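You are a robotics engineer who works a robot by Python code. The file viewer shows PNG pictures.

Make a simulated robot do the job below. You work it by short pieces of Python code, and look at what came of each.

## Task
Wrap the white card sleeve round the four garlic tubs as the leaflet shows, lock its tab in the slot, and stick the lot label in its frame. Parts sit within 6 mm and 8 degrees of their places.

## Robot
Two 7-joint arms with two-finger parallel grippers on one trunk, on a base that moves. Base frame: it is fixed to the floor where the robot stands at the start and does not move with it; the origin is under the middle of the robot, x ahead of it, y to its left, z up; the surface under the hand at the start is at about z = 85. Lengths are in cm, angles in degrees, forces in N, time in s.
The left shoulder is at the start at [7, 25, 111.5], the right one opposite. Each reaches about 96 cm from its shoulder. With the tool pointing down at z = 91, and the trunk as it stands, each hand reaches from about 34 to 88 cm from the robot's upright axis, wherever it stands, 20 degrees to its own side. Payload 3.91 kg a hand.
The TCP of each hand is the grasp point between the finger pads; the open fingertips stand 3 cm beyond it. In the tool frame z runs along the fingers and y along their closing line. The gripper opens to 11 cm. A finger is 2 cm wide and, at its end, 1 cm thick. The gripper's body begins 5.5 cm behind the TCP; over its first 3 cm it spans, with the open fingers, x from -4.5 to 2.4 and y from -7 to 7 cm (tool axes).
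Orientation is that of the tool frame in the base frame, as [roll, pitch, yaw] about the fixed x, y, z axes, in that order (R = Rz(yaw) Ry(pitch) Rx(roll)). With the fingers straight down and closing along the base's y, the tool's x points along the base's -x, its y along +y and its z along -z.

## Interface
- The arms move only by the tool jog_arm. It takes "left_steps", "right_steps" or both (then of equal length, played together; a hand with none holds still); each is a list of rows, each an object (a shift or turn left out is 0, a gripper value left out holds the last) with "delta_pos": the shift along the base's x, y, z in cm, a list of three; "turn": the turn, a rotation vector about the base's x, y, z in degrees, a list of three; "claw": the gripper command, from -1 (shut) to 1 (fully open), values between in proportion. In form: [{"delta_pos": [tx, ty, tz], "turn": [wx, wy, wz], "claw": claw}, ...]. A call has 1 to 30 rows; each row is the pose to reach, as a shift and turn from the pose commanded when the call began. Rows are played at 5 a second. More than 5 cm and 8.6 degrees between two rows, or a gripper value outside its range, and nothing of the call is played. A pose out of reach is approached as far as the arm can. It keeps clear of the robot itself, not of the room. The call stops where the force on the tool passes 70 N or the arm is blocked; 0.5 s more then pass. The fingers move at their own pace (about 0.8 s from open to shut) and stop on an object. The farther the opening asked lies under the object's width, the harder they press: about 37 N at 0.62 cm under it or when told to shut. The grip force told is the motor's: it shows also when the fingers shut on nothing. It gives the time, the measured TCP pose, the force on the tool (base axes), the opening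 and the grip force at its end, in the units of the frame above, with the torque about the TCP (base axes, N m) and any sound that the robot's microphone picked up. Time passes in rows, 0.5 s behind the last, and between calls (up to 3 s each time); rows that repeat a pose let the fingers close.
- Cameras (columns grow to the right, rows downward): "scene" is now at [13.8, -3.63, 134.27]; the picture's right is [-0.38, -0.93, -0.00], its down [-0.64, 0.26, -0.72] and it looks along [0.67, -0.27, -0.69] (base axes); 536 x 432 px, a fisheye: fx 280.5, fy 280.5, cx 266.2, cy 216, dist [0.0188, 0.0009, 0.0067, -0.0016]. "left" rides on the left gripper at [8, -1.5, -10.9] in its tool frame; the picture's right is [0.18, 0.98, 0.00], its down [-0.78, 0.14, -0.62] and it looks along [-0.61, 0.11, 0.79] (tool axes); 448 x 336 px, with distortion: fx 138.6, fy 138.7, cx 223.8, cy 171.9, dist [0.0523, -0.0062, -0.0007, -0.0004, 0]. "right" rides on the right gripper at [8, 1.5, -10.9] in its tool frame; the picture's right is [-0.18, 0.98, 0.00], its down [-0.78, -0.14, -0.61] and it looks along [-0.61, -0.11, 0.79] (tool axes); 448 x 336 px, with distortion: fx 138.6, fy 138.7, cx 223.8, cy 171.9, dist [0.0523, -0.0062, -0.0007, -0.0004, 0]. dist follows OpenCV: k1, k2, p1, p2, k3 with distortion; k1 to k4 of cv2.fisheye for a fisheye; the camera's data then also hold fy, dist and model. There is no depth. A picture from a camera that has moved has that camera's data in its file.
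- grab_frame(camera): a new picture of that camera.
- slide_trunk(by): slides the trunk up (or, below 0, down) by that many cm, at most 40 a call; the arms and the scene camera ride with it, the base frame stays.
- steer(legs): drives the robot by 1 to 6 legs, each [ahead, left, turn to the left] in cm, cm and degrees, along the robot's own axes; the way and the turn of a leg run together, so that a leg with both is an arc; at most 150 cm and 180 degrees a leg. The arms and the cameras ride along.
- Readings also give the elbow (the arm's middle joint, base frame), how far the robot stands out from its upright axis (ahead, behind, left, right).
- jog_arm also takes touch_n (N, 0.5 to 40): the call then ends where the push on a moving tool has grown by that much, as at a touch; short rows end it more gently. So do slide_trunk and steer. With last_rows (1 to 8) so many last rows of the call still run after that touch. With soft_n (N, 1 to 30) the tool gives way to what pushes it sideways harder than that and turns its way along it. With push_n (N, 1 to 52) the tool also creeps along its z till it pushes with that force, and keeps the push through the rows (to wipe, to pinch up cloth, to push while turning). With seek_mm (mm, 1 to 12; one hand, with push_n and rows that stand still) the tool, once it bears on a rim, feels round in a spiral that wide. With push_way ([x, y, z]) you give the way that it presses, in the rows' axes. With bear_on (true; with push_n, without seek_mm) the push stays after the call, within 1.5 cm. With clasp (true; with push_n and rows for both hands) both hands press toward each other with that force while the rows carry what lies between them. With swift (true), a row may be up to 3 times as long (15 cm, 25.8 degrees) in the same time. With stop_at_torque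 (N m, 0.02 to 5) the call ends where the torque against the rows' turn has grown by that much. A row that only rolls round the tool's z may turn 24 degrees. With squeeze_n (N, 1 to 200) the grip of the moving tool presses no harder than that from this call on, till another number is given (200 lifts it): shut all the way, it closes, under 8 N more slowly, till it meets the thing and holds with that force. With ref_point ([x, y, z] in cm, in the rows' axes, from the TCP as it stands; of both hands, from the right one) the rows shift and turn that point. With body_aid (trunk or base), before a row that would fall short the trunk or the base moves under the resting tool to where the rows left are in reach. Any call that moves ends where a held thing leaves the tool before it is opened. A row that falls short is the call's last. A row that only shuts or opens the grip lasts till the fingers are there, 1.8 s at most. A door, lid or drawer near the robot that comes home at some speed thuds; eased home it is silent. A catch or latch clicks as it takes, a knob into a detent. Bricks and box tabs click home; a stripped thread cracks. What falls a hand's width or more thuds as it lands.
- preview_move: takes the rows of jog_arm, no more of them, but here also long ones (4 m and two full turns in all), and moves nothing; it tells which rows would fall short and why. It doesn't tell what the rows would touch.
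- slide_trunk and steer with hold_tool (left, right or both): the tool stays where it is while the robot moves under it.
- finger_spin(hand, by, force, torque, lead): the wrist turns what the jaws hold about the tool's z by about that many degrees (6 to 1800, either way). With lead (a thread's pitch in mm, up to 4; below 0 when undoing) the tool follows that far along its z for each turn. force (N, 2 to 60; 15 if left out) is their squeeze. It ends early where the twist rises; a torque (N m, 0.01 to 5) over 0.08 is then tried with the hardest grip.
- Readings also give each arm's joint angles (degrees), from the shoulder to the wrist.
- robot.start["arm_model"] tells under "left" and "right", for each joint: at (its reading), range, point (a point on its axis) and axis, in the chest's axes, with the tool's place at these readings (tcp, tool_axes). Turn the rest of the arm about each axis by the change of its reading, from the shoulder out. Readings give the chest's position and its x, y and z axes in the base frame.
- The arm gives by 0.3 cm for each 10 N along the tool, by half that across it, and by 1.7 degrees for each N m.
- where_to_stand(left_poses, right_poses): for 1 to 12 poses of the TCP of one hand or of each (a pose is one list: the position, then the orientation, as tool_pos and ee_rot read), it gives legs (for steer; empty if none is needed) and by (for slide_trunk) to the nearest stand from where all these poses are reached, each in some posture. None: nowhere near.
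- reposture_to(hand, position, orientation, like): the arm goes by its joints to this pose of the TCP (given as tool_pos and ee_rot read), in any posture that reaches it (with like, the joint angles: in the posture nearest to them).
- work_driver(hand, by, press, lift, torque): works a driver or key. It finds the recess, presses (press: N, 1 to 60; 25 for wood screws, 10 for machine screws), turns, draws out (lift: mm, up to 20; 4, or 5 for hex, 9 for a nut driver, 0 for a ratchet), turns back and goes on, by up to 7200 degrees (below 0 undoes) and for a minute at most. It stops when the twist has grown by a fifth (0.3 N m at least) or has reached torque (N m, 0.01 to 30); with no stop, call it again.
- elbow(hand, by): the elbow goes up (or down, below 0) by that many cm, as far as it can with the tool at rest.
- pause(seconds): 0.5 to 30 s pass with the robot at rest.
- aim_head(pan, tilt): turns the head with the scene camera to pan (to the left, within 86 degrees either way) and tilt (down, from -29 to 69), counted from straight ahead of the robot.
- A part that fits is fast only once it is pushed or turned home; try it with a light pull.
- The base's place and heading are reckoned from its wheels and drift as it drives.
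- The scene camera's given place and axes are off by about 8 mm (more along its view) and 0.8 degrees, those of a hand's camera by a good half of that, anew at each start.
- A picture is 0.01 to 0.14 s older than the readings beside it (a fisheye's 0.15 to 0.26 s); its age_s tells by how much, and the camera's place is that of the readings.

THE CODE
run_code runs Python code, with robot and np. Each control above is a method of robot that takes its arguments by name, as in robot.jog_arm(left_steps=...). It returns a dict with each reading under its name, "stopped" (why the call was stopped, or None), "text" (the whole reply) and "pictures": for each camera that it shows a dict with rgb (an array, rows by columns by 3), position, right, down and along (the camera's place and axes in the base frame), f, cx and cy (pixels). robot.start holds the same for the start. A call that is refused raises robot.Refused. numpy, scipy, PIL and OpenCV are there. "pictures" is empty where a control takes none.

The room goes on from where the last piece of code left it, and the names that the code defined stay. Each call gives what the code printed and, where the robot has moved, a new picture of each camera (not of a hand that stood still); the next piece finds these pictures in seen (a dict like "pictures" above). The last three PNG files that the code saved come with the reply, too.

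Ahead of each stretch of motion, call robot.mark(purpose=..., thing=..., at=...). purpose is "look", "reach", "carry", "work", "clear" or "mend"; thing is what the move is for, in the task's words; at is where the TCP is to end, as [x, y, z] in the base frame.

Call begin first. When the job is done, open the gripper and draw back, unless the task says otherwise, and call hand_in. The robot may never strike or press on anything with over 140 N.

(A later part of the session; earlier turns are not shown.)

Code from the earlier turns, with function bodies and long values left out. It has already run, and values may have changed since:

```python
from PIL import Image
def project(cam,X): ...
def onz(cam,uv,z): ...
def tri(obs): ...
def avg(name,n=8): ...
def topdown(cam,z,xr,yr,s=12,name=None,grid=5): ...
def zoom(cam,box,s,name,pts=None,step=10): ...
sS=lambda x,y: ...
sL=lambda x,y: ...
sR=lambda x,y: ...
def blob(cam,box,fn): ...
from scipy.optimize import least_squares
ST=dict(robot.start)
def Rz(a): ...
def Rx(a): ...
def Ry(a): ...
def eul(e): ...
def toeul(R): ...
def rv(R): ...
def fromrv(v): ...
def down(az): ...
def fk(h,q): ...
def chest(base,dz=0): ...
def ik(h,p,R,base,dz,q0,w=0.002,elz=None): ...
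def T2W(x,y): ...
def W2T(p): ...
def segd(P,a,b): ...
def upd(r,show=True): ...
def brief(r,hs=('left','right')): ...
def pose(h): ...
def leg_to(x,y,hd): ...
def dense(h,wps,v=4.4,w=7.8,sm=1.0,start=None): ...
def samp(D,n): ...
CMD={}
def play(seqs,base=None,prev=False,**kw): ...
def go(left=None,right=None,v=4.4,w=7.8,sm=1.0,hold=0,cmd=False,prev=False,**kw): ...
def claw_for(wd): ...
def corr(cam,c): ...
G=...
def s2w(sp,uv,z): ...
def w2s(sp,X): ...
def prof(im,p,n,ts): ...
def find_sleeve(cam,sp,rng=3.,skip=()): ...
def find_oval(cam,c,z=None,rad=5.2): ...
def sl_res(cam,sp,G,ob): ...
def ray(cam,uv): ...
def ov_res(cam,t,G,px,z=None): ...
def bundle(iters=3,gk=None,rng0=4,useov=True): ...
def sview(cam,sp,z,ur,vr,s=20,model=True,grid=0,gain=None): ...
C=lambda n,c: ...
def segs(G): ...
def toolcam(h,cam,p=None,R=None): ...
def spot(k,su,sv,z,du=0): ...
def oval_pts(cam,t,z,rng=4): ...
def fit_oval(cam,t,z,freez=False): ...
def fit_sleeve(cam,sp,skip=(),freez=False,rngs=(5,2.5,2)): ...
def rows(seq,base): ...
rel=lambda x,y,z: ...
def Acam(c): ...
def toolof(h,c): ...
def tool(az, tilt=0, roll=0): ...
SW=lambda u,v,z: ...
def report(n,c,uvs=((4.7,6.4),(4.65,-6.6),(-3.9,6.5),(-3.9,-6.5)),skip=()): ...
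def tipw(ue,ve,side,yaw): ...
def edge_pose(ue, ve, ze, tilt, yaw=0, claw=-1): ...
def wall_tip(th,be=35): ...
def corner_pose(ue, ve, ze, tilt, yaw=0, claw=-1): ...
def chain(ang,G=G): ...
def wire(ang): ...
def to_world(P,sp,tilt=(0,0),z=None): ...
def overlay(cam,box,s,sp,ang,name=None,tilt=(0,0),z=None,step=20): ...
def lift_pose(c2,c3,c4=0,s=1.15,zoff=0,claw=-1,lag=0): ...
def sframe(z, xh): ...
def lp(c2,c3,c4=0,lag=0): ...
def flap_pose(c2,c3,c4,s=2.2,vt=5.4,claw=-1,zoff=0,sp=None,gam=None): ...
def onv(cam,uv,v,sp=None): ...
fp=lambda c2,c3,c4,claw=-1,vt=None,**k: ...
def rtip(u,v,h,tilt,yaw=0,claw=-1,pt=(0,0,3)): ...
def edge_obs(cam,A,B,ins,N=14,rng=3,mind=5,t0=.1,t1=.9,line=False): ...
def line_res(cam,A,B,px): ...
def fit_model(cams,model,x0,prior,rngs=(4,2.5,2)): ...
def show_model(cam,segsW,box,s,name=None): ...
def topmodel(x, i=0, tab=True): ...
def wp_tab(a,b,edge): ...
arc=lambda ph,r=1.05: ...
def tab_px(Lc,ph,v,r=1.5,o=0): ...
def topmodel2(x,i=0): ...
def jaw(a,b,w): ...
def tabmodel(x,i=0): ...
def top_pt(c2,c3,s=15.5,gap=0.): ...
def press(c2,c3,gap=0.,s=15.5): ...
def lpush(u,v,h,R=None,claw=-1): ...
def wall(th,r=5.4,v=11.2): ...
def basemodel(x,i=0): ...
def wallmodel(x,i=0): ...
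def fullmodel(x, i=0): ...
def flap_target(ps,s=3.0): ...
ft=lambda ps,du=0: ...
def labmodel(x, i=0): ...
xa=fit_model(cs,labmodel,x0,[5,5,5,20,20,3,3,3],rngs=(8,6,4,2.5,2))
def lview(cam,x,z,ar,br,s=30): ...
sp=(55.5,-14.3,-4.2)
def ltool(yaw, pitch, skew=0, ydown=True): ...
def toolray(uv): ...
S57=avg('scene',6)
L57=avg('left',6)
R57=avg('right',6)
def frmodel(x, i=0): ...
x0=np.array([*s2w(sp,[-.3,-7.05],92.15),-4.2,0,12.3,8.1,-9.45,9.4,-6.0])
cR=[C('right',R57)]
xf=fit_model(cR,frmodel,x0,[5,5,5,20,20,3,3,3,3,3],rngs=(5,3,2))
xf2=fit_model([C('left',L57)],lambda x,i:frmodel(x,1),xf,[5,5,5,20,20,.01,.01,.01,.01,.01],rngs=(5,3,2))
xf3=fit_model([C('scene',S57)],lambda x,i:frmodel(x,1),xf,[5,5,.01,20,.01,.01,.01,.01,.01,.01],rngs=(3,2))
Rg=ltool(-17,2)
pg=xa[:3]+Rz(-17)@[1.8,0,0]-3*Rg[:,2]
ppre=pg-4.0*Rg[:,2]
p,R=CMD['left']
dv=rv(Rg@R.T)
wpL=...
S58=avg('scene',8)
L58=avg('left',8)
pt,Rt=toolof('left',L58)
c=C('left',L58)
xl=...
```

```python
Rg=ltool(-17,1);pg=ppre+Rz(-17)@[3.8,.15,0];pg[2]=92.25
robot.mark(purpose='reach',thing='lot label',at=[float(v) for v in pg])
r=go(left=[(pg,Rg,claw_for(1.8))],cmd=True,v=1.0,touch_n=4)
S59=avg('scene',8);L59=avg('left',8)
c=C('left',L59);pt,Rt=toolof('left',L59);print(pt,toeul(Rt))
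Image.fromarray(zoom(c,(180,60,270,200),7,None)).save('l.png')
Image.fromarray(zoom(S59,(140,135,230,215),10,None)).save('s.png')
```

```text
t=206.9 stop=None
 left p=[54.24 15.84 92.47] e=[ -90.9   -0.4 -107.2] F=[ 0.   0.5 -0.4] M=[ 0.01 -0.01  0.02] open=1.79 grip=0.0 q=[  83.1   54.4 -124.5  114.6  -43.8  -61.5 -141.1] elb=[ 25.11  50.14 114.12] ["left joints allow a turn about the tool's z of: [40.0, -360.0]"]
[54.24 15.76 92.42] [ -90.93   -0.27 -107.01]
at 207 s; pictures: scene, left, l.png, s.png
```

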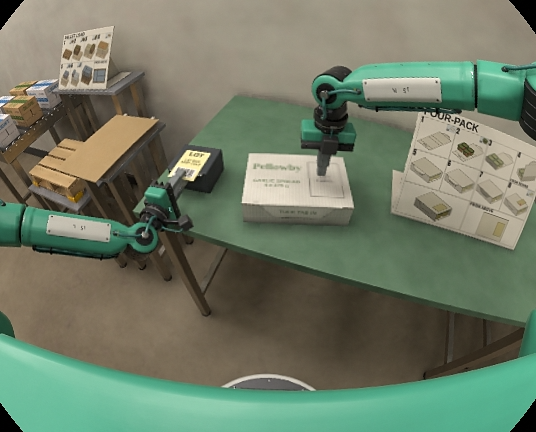

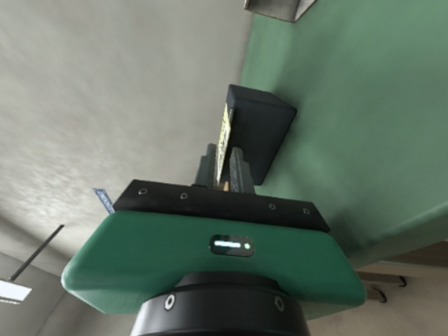

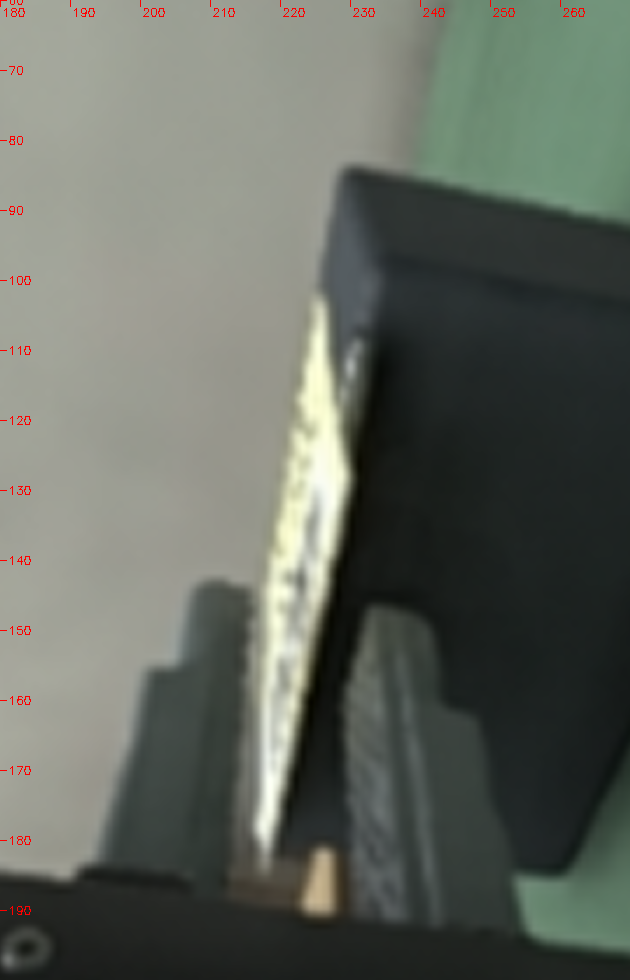

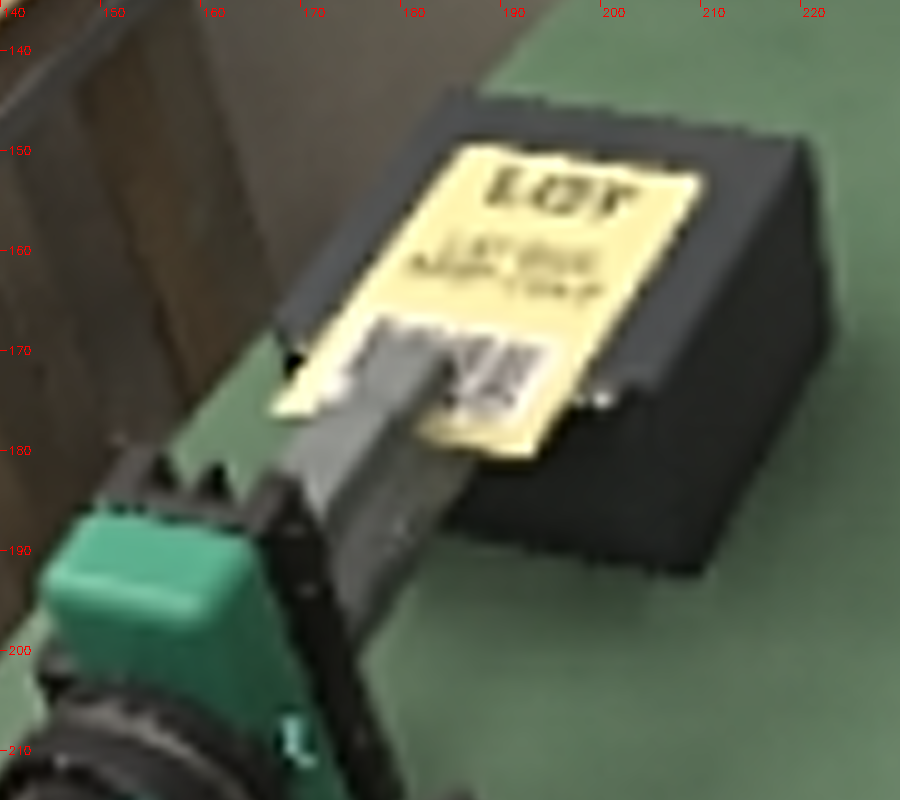

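```python
r=play({'left':[(pg,Rg,-1)]*4},base=CMD)
S60=avg('scene',8);L60=avg('left',8)
c=C('left',L60)
Image.fromarray(zoom(c,(180,60,270,200),7,None)).save('l.png')
Image.fromarray(zoom(S60,(140,135,230,215),10,None)).save('s.png')
```

```text
t=208.2 stop=None
 left p=[54.23 15.87 92.57] e=[ -90.6   -0.2 -107. ] F=[-0.3 -0.3  2.5] M=[ 0.07 -0.2  -0.07] open=0.0 grip=35.8 q=[  83.    54.4 -124.5  114.6  -44.1  -61.6 -141. ] elb=[ 25.11  50.14 114.12] ["left joints allow a turn about the tool's z of: [40.0, -360.0]"]
at 208 s; pictures: scene, left, l.png, s.png
```

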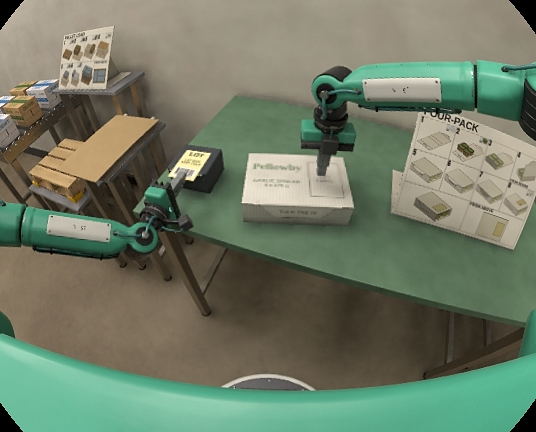

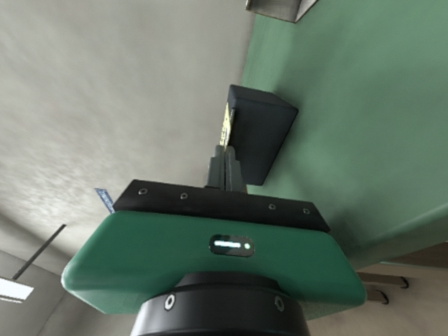

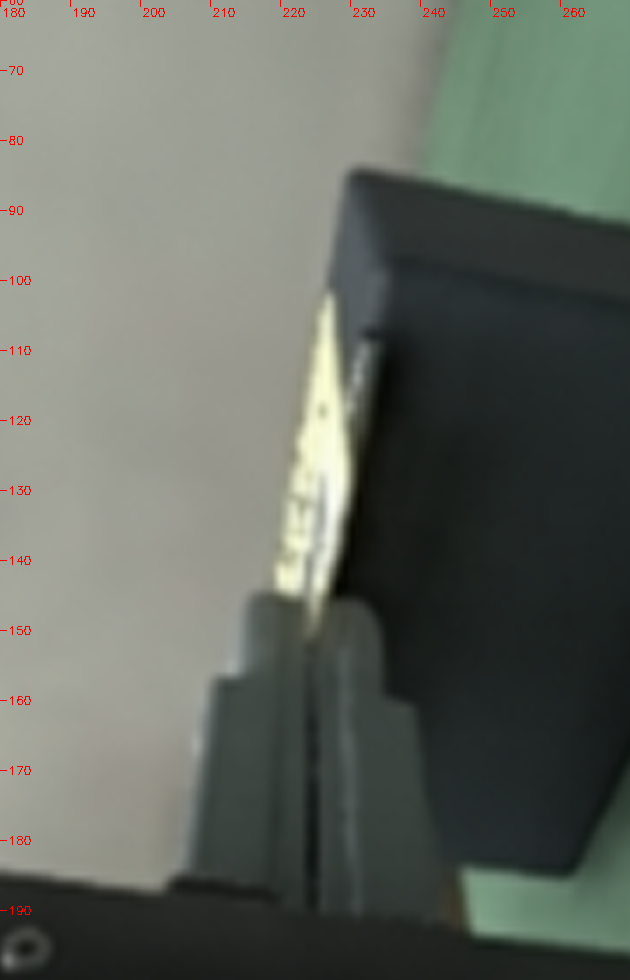

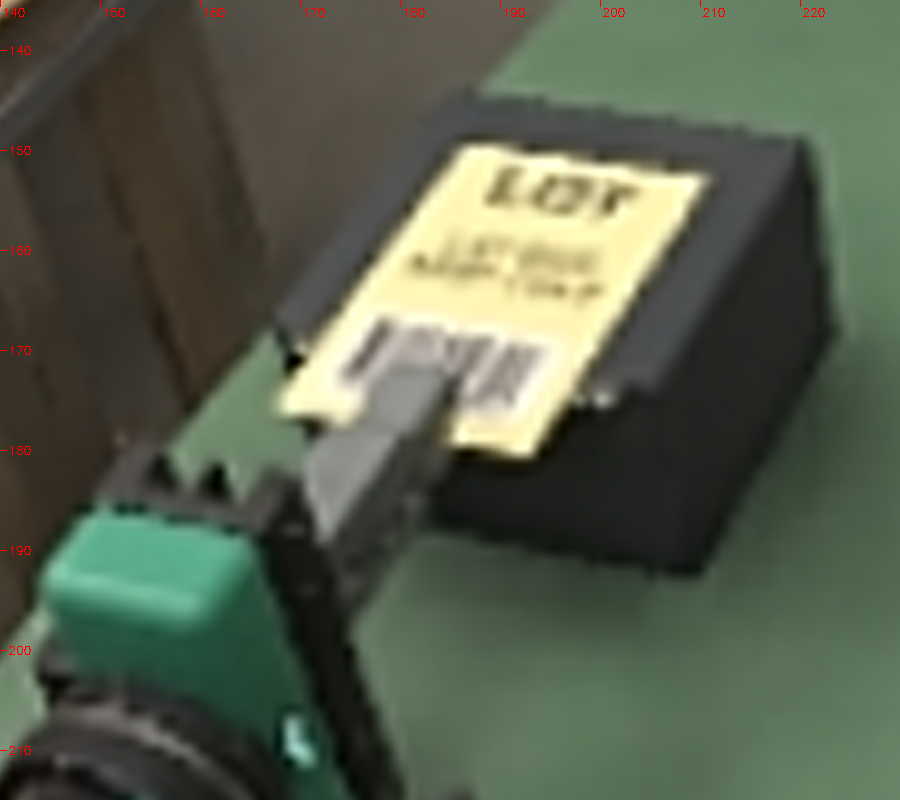

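```python
far=pg+Rg[:,2]*12.6
def about(P,p,R,ang,yaw):
    Q=Rz(yaw)@Ry(ang)@Rz(-yaw);return P+Q@(p-P),Q@R
p1,R1_=about(far,pg,Rg,7,-17);p1=p1+[0,0,.6]-Rz(-17)@[.4,0,0]
robot.mark(purpose='work',thing='lot label',at=[float(v) for v in p1])
r=go(left=[(p1,R1_,-1)],cmd=True,v=.5,w=2,touch_n=12)
S61=avg('scene',8);L61=avg('left',8)
c=C('left',L61)
Image.fromarray(zoom(c,(180,60,290,200),7,None)).save('l.png')
Image.fromarray(zoom(S61,(140,135,230,215),10,None)).save('s.png')
```

```text
t=209.9 stop=None
 left p=[54.04 15.89 94.68] e=[ -97.7    0.  -107.1] F=[-0.5 -0.4 -0.4] M=[0.01 0.05 0.  ] open=0.0 grip=35.5 q=[  89.2   56.7 -125.2  119.2  -32.1  -55.9 -148.2] elb=[ 24.27  50.91 116.92] ["left joints allow a turn about the tool's z of: [40.0, -360.0]"]
at 210 s; pictures: scene, left, l.png, s.png
```

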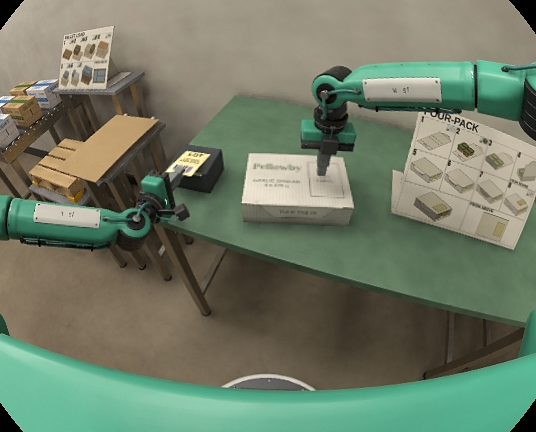

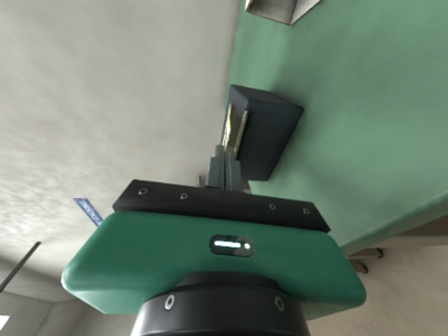

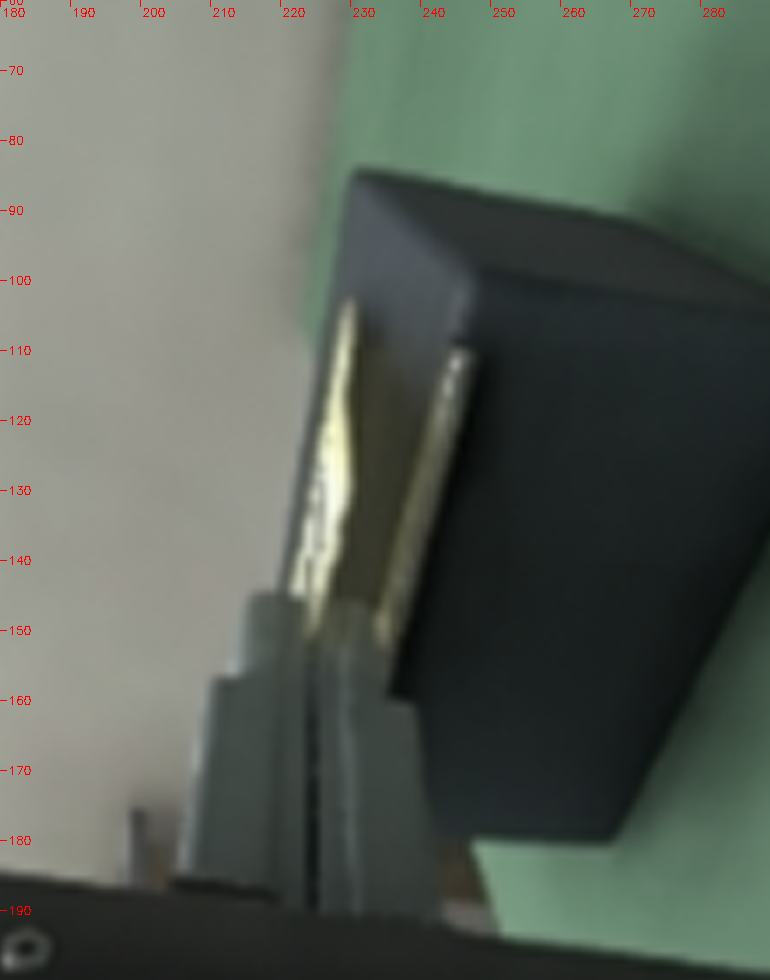

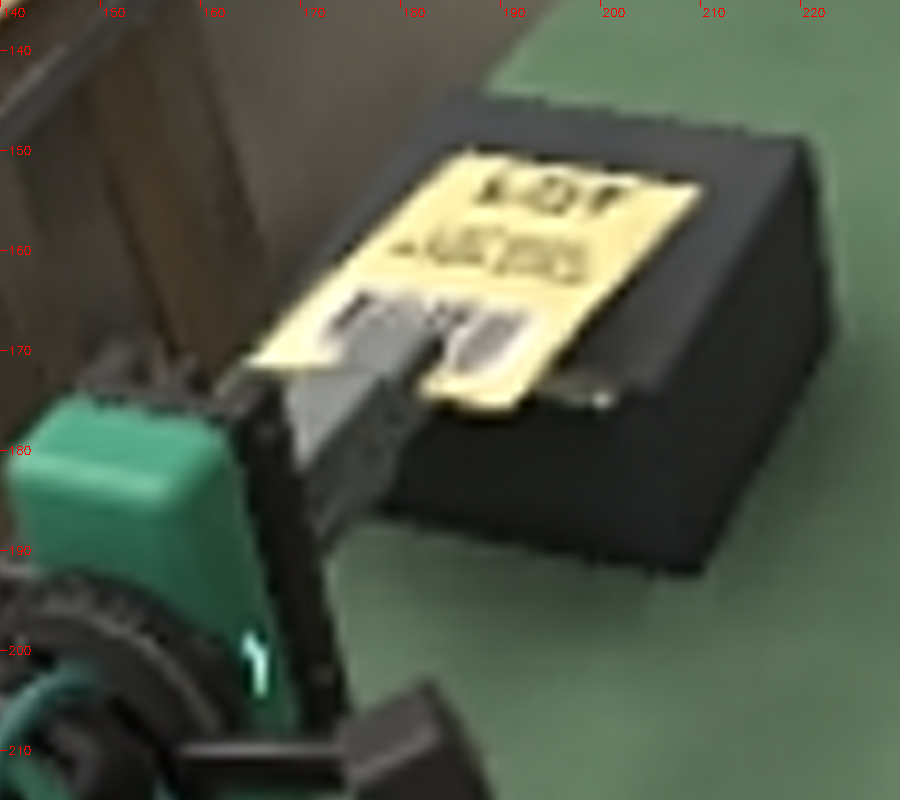

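```python
p2=p1+[0,0,3.5]+Rz(-17)@[-1.2,-.5,0]
robot.mark(purpose='carry',thing='lot label',at=[float(v) for v in p2])
r=go(left=[(p2,R1_,-1)],cmd=True,v=.7,w=2,touch_n=10)
S62=avg('scene',8);L62=avg('left',8)
c=C('left',L62)
Image.fromarray(zoom(c,(180,60,290,200),7,None)).save('l.png')
Image.fromarray(zoom(S62,(140,125,230,205),10,None)).save('s.png')
```

```text
t=212.1 stop=None
 left p=[52.82 15.76 98.18] e=[ -97.9    0.  -107.1] F=[ 0.  -0.6  0.4] M=[ 0.01 -0.02  0.02] open=0.0 grip=36.4 q=[  93.1   58.8 -125.4  123.6  -28.1  -56.1 -151.6] elb=[ 22.94  51.68 118.65] ["left joints allow a turn about the tool's z of: [30.0, -360.0]"]
at 212 s; pictures: scene, left, l.png, s.png
```

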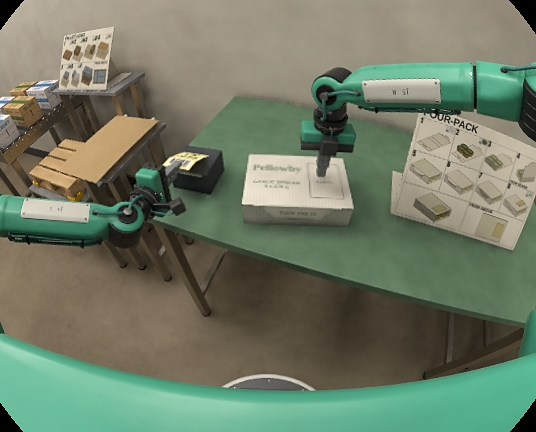

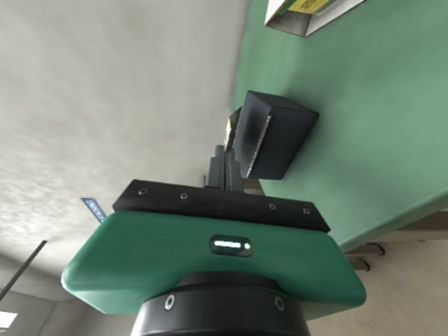

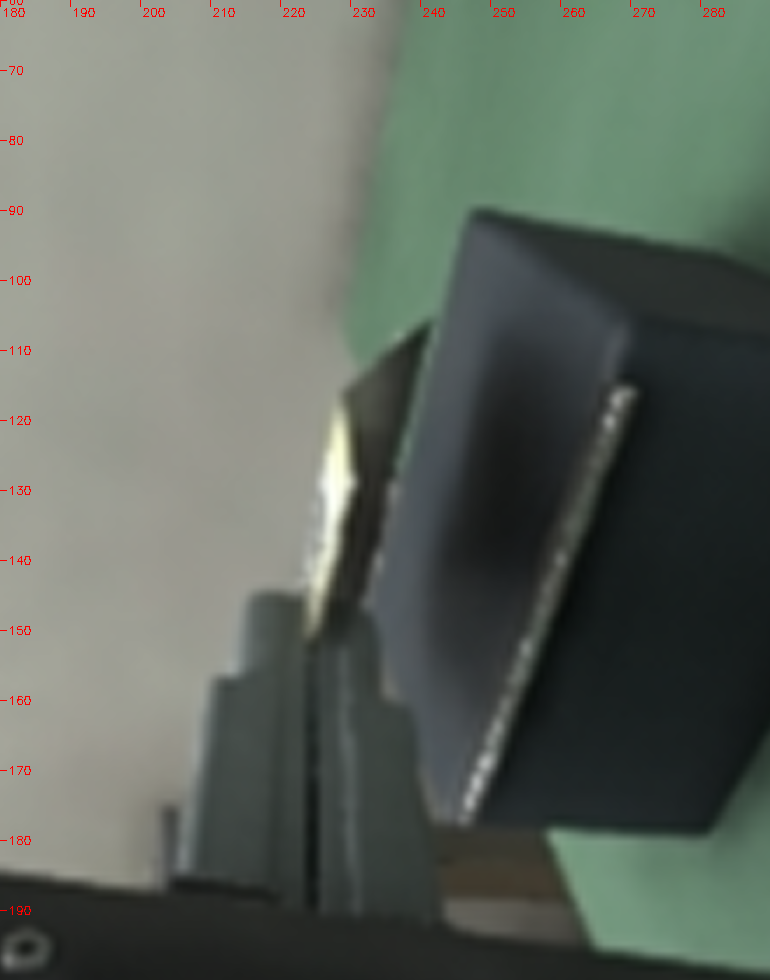

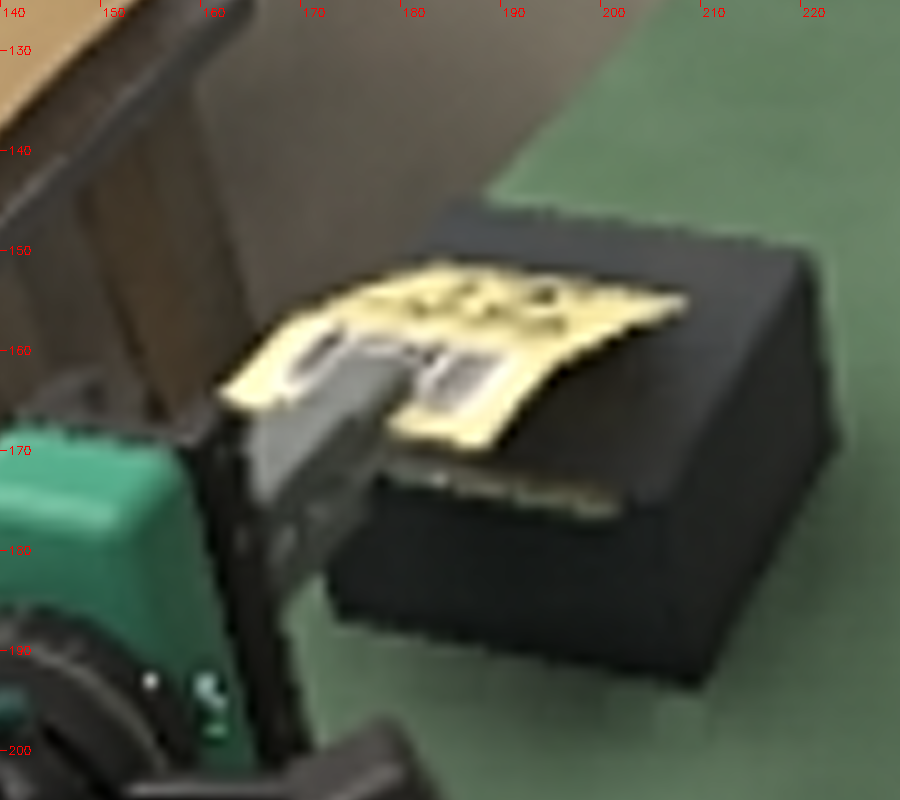

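```python
LL,LW=11.5,7.6
def labpts(y,pt,Rt,knots):
    # y: x off, z0, skew, twist, angles...; returns left & right edge points in the world
    a=np.radians(y[4:4+len(knots)-1]);ds=np.diff(knots)*LL
    zz=np.r_[0,np.cumsum(ds*np.cos(a))];yy=np.r_[0,np.cumsum(ds*np.sin(a))]
    Q=Ry(y[2])@Rz(y[3]);out=[]
    for sx in(-1,1):
        P=np.stack([np.full_like(zz,sx*LW/2),yy,zz],1)@Q.T+[y[0],0,y[1]];out.append(P@Rt.T+pt)
    return out
def labsegs(y,pt,Rt,knots):
    A,B=labpts(y,pt,Rt,knots);n=len(A);S=[(A[0],B[0],(A[1]+B[1])/2,{}),(A[-1],B[-1],(A[-2]+B[-2])/2,{})]
    for i in range(n-1): S+=[(A[i],A[i+1],B[i],dict(N=6)),(B[i],B[i+1],A[i],dict(N=6))]
    return S
pt,Rt=toolof('left',L62);cl=C('left',L62);csn=C('scene',S62)
kn=np.array([0,1/3,2/3,1])
obs=[(cl,1,0,(230.3,128.8)),(cl,1,1,(228.8,116.5)),(cl,1,3,(241.6,105.5)),(csn,0,0,(162,164.6)),(csn,1,0,(188.8,169.6)),(csn,1,3,(208.8,155)),(csn,0,3,(184.5,151.2)),(csn,1,1,(194.5,162.2)),(csn,0,1,(168.5,157.3))]
def f(y):
    P=labpts(y,pt,Rt,kn);o=lambda c:(y[7:10] if c is csn else 0)
    return np.r_[np.concatenate([project(c,P[s][i]+o(c))-uv for c,s,i,uv in obs]),y[3]*.3,y[4]*.3,y[7:10]*2,y[2]*.3]
s=least_squares(f,[0,1.25,0,0,0,15,25,0,0,0]);yl=s.x;print(yl.round(2),s.fun.round(1))
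print((np.mean(labpts(yl,pt,Rt,kn),0)).round(2))
a=show_model(cl,labsegs(yl,pt,Rt,kn),(205,90,265,170),10);b=show_model(csn,labsegs(yl,pt+yl[7:10],Rt,kn),(155,125,225,205),10)
Image.fromarray(np.hstack([a,b])).save('a.png')
print(ST['chest position'],ST['right_tool_pos'])
```

```text
[-0.3   1.48 -0.24  0.32 -0.03 17.37 17.37 -0.12 -0.05 -0.28] [-0.2  0.   0.2  0.1  0.3 -0.1 -0.6  0.6 -0.6  0.3 -0.2 -0.2 -0.5 -0.3  1.  -0.7  0.8 -0.1  0.1 -0.  -0.2 -0.1 -0.6 -0.1]
[[54.26 15.43 97.88]
 [57.89 14.32 97.36]
 [61.21 13.32 95.72]
 [64.53 12.31 94.09]]
[-9.56, -4.57, 118.65] [52.64, -19.14, 98.93]
at 212 s; pictures: a.png
```

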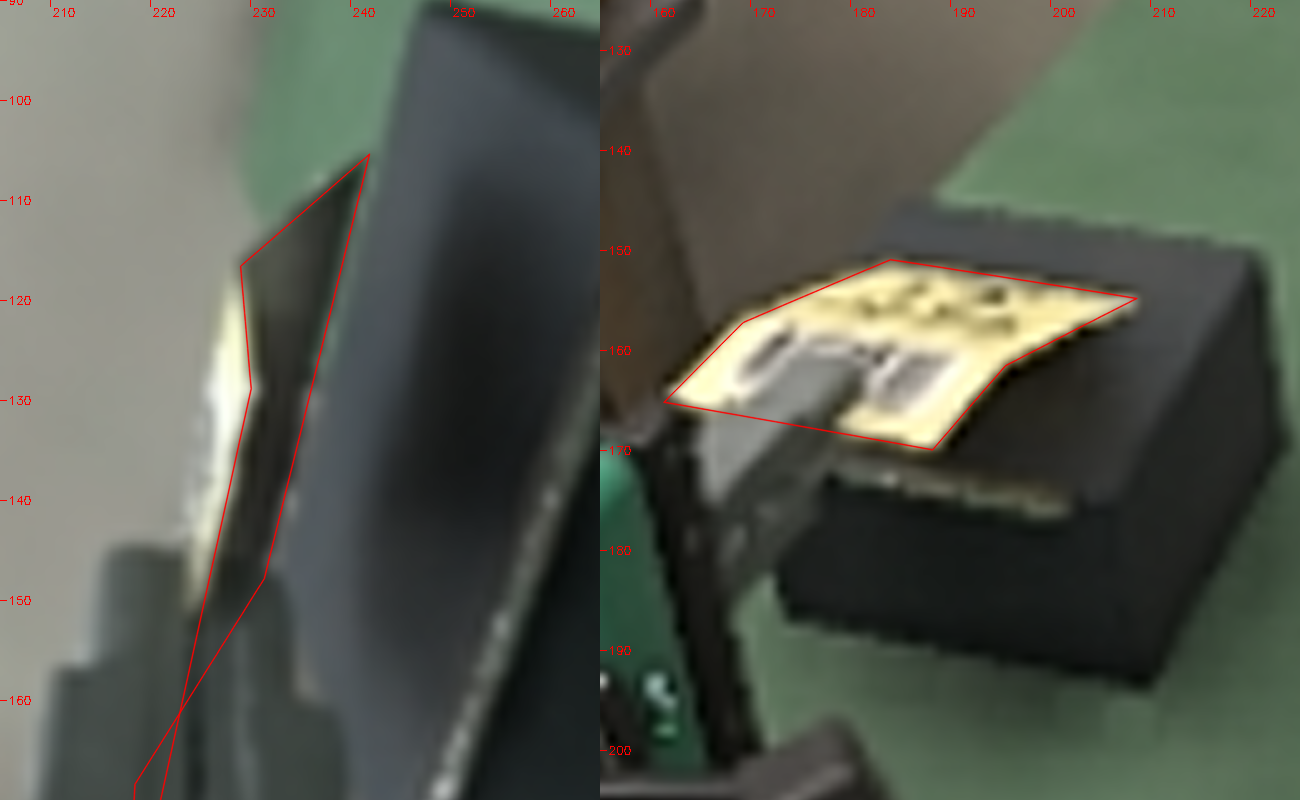

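```python
F0=np.array([54.73,-21.17,92.05]);FY=-4.25
FW=lambda u,v,h=0:F0+Rz(FY)@[u,v,h]
Lb=LL*2/3;zh=yl[1]+LL/3
def lpose(tilt,slope,h,du=0,dv=0,dyaw=0):
    # far edge at its final place, h above the top; body sloping by slope; tool tilted by tilt
    R=ltool(FY+dyaw,tilt);far=FW(LL/2+du,dv,h);hg=far+Rz(FY+dyaw)@[-Lb*np.cos(np.radians(slope)),0,Lb*np.sin(np.radians(slope))]
    return hg-R@[yl[0],0,zh],R
ph,Rh=lpose(14,30,1.2);pe,Re=lpose(28,0,0.1);print(ph,pe)
mid=(np.array([49.5,0,99.3]),ltool(-11,10),-1)
prh=FW(2.2,0,9.6)
go(left=[mid,(ph+[0,3,.6],Rh,-1),(ph,Rh,-1),(pe,Re,-1),(pe-4*Re[:,2],Re,-1)],cmd=True,prev=True)
q=np.array(ST['left_joint angles'],float)
for p_,R_ in[mid[:2],(ph,Rh),(pe,Re)]:
    q,e,pts=ik('left',p_,R_,ST['robot x, y, heading'],7,q);print(q.round(0),round(e,3),pts[[3,5]].round(0).tolist())
```

```text
[ 48.68 -21.03  98.37] [ 48.12 -20.98  94.64]
preview 14 every row is in reach
[  89.   33. -117.  124.   -9.  -84. -159.] 0.001 [[34.0, 38.0, 117.0], [31.0, 4.0, 103.0]]
[  82.    0. -106.  100.    6.  -97. -164.] 0.001 [[38.0, 15.0, 112.0], [30.0, -20.0, 103.0]]
[  79.    1. -102.   98.   16.  -93. -167.] 0.0 [[38.0, 16.0, 110.0], [31.0, -20.0, 104.0]]
at 212 s; pictures: scene
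```

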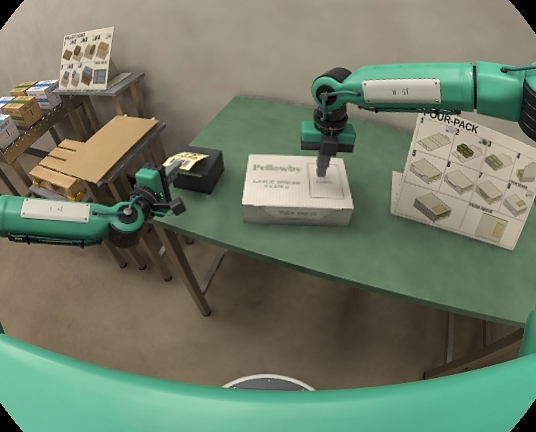

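```python
dL=dense('left',[mid,(ph+[0,4,.7],Rh,-1),(ph,Rh,-1)],2.6,5,1.5,CMD['left']);n=int(np.ceil(dL[3]))
dR=dense('right',[(prh,down(FY),-1)],1.2,5,1,CMD['right']);m=int(np.ceil(dR[3]))
sl=samp(dL,n);sr=samp(dR,m);sr+= [sr[-1]]*(n-m);print(n,m)
robot.mark(purpose='carry',thing='lot label',at=[float(v) for v in ph])
r=play({'left':sl,'right':sr},base=CMD)
S63=avg('scene',8);L63=avg('left',8);R63=avg('right',8)
Image.fromarray(zoom(C('left',L63),(170,40,330,200),6,None)).save('l.png')
Image.fromarray(zoom(C('right',R63),(140,60,320,210),6,None)).save('r.png')
```

```text
18 7
t=216.7 stop=None
 left p=[ 48.86 -21.12  98.64] e=[-103.9    0.   -94.4] F=[-0.1  0.5  0.5] M=[ 0.01 -0.04  0.02] open=0.0 grip=35.6 q=[  90.9   -3.  -113.6  100.    14.4  -96.  -154. ] elb=[ 38.    13.54 118.38]
 right p=[ 57.01 -21.17 101.73] e=[-179.8    0.2   -4.3] F=[-0.2  0.5  0.8] M=[ 0.   -0.02 -0.02] open=0.04 grip=28.6 q=[ 111.5   20.7 -121.4   79.1  -64.6   72.3   49.2] elb=[ 30.19 -45.01 131.43] ["left joints allow a turn about the tool's z of: [40.0, -250.0]", "right joints allow a turn about the tool's z of: [130.0, -220.0]"]
at 217 s; pictures: scene, right, left, l.png, r.png
```

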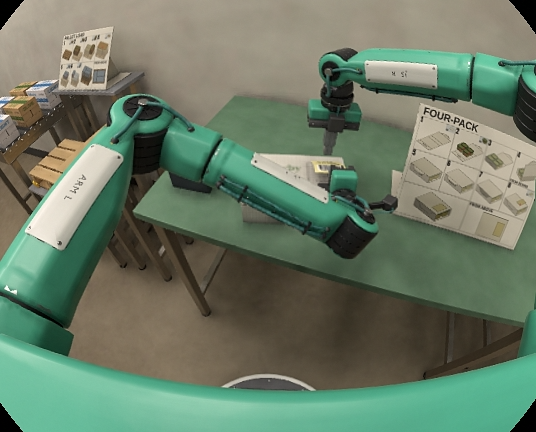

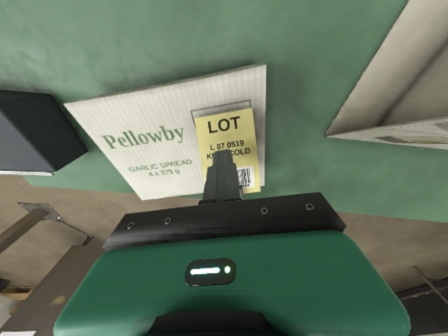

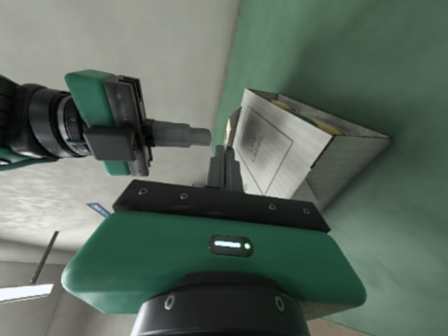

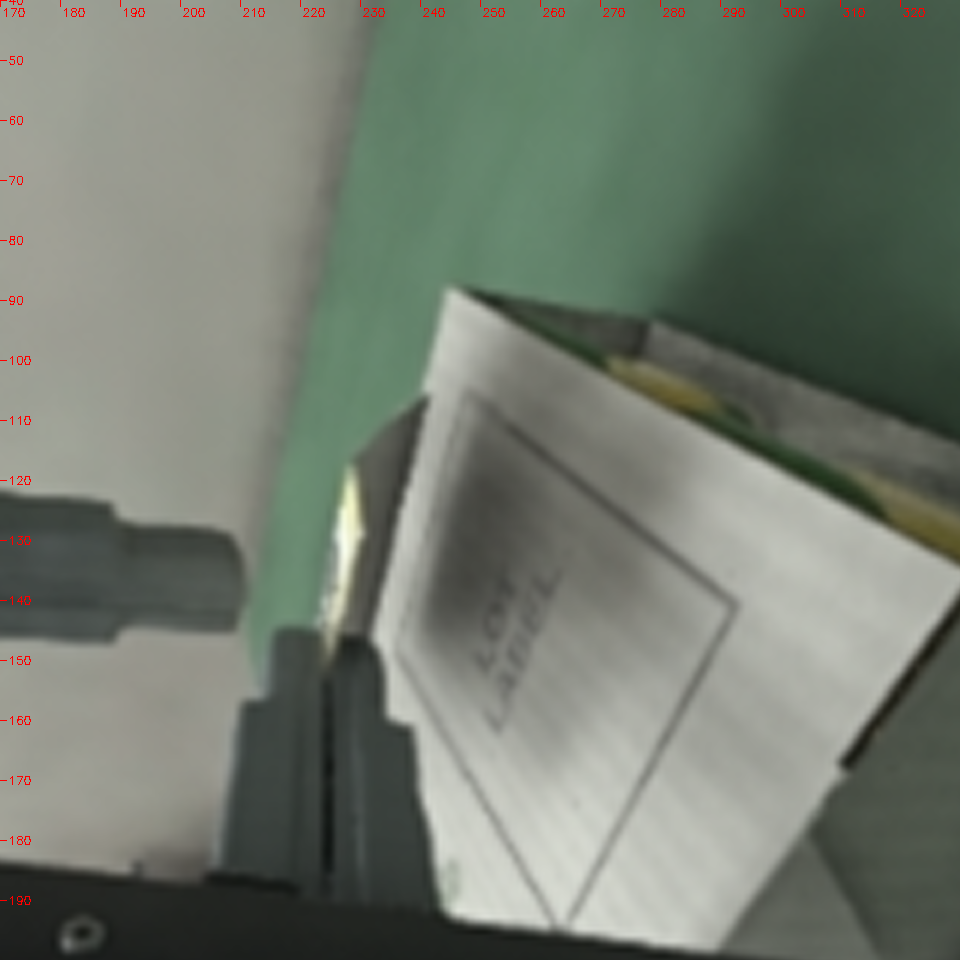

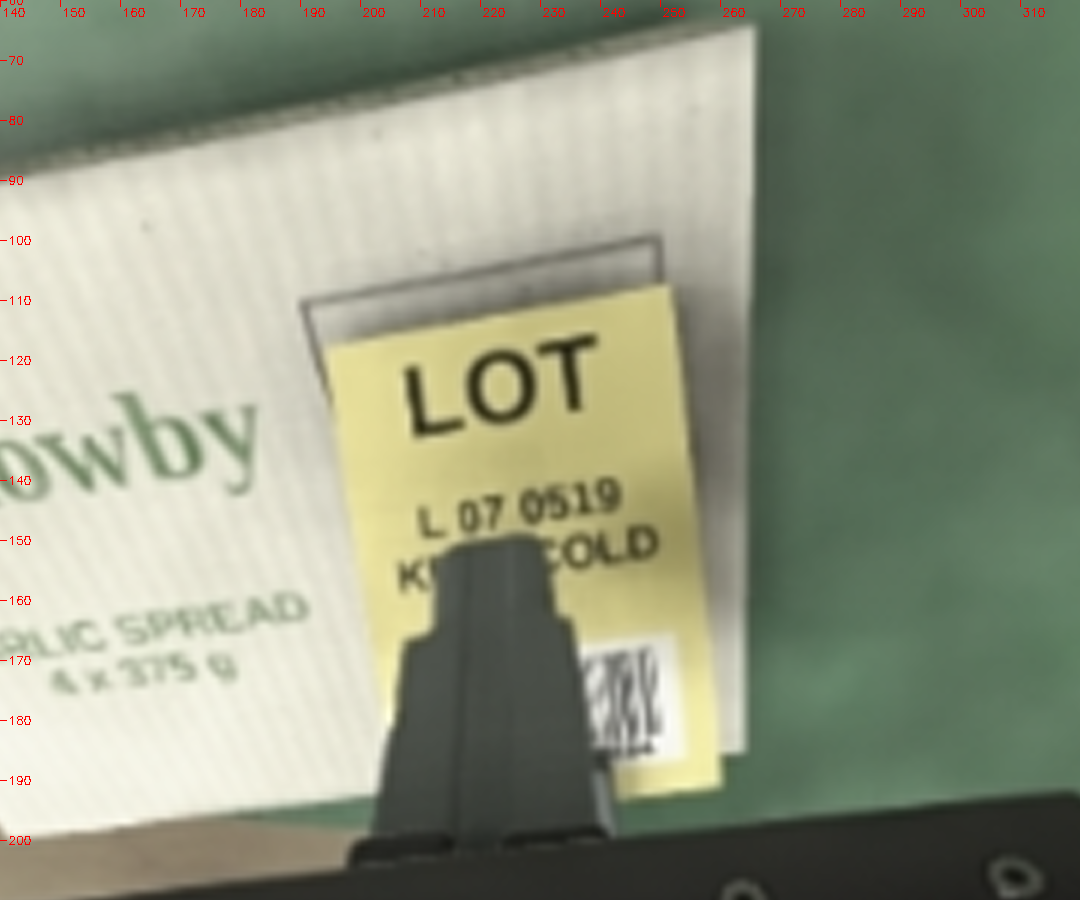

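```python
def inframe(cam,x):
    Rm=Rz(x[3])@Ry(-x[4])@Rx(x[10] if len(x)>10 else 0);c=dict(cam);c['position']=Rm.T@(cam['position']-x[:3])
    for k in('right','down','along'): c[k]=Rm.T@cam[k]
    return c
cr=C('right',R63);cl=C('left',L63)
def mR(x,i):
    S=frmodel(x,0);l,w=x[5]/2,x[6]/2;Rm=Rz(x[3])@Ry(-x[4]);P=lambda a,b:x[:3]+Rm@np.array([a,b,0.]);k=dict(line=True,mind=1.5,N=4)
    return [S[1],(P(l,w),P(l-1.3,w),P(0,0),k),(P(l,-w),P(l-.9,-w),P(0,0),k),S[5],S[6],(P(x[7],x[9]+G['W']),P(x[7],6),P(0,0),{})]
xr=fit_model([cr],mR,xf,[5,5,5,20,.3,.001,.001,.001,.001,.001],rngs=(3,2,1.5));print('R',xr.round(2))
def mL(x,i):
    S=frmodel(x,0);return [S[0],S[2],S[3],S[4],S[6],(S[7][1]+(S[7][0]-S[7][1])*.0,S[7][1]+(S[7][0]-S[7][1])*.15,S[7][2],dict(N=4))][:5]
xl_=fit_model([cl],mL,xf+np.r_[.2,0,0,np.zeros(7)],[5,5,5,20,.5,.001,.001,.001,.001,.001],rngs=(4,2,1.5));print('L',xl_.round(2))
fr,fl=inframe(cr,xr),inframe(cl,xl_)
for nm,a,b in[('far right',(251.5,107.3),(241.5,105.3)),('hinge right',(259.8,166),(228.7,116.7)),('near right',(260.3,190.6),(230.6,128.8))]:
    X,res=tri([(fr,np.array(a)),(fl,np.array(b))]);print(nm,X.round(2),res)
    if nm=='far right': zf=X[2]
print('far left',onz(fr,np.array([194.2,117.6]),zf).round(2))
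Image.fromarray(np.hstack([show_model(cr,mR(xr,0),(60,50,290,210),3.5),show_model(cl,mL(xl_,0),(200,60,360,220),3.5)])).save('a.png')
pt,Rt=toolof('left',L63);print(pt,toeul(Rt),ph,toeul(Rh))
```

```text
n [[14, 4, 4, 14, 14, 14]] med 0.04
R [ 54.53 -21.31  92.12  -4.41  -0.41  12.61   8.06  -9.44   9.49  -6.02]
n [[14, 14, 14, 6, 14]] med 0.06
L [ 54.67 -21.03  92.08  -4.05  -1.43  12.61   8.06  -9.44   9.49  -6.02]
far right [ 5.71 -4.07  1.42] [array([ 0.2, -0.1]), array([-0. ,  0.2])]
hinge right [-0.77 -4.16  5.17] [array([-1.1,  0.4]), array([ 0.2, -1.3])]
near right [-4.59 -4.11  5.92] [array([-0.5,  0.2]), array([ 0.2, -0.8])]
far left [5.7  3.4  1.42]
[ 48.67 -21.17  98.6 ] [-103.91    0.09  -94.54] [ 48.68 -21.03  98.37] [-104.      0.    -94.25]
at 217 s; pictures: a.png
```

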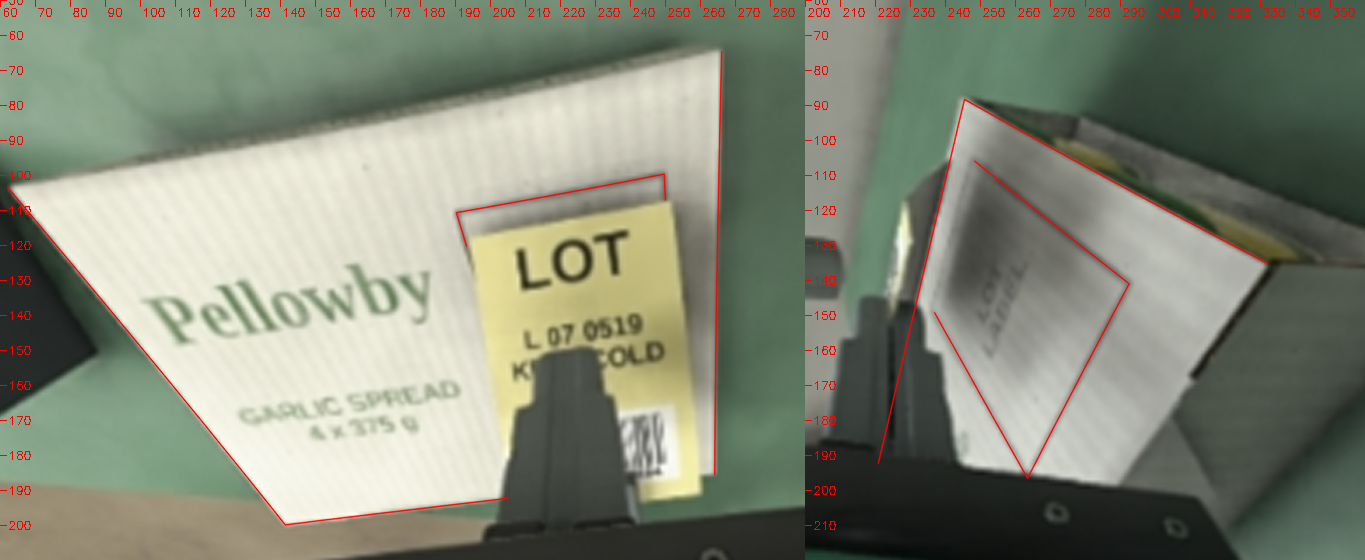

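```python
dv_,du_=.33,.03
seq=[lpose(14,30,.9,du_,dv_*.7),lpose(14.5,30,.45,du_,dv_),lpose(15,30,0,du_,dv_)]
for s_ in np.linspace(0,1,10)[1:]:
    seq.append(lpose(15+13*s_,30*(1-s_),-.2+.12*s_,du_,dv_))
pe,Re=seq[-1]
pr0=CMD['right'][0];pr1=FW(2.0,0,4.9)+[-.2,-.1,0]
sr=[(pr0+(pr1-pr0)*s_,down(FY),-1) for s_ in np.linspace(0,1,len(seq)+1)[1:]**1.3]
robot.mark(purpose='carry',thing='lot label',at=[float(v) for v in pe])
r=play({'left':[(p_,R_,-1) for p_,R_ in seq],'right':sr},base=CMD,touch_n=5)
S64=avg('scene',8);L64=avg('left',8);R64=avg('right',8)
Image.fromarray(zoom(C('left',L64),(170,60,330,220),6,None)).save('l.png')
Image.fromarray(zoom(C('right',R64),(140,50,320,210),6,None)).save('r.png')
```

```text
t=219.6 stop=None
 left p=[ 48.25 -20.89  94.66] e=[-117.8    0.   -94.2] F=[2.3 0.  1.2] M=[-0.01 -0.15  0.  ] open=0.0 grip=35.8 q=[  88.1   -0.9 -110.3   99.2   24.   -90.1 -157.6] elb=[ 38.38  14.9  116.49]
 right p=[ 56.47 -21.43  96.98] e=[-179.8    0.2   -4.3] F=[ 0.  -0.4 -0.3] M=[0.01 0.   0.02] open=0.04 grip=28.2 q=[ 108.1   20.9 -122.8   80.5  -67.4   68.2   50.7] elb=[ 30.82 -45.23 129.25] ["left joints allow a turn about the tool's z of: [40.0, -230.0]", "right joints allow a turn about the tool's z of: [130.0, -220.0]"]
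at 220 s; pictures: scene, right, left, l.png, r.png
```

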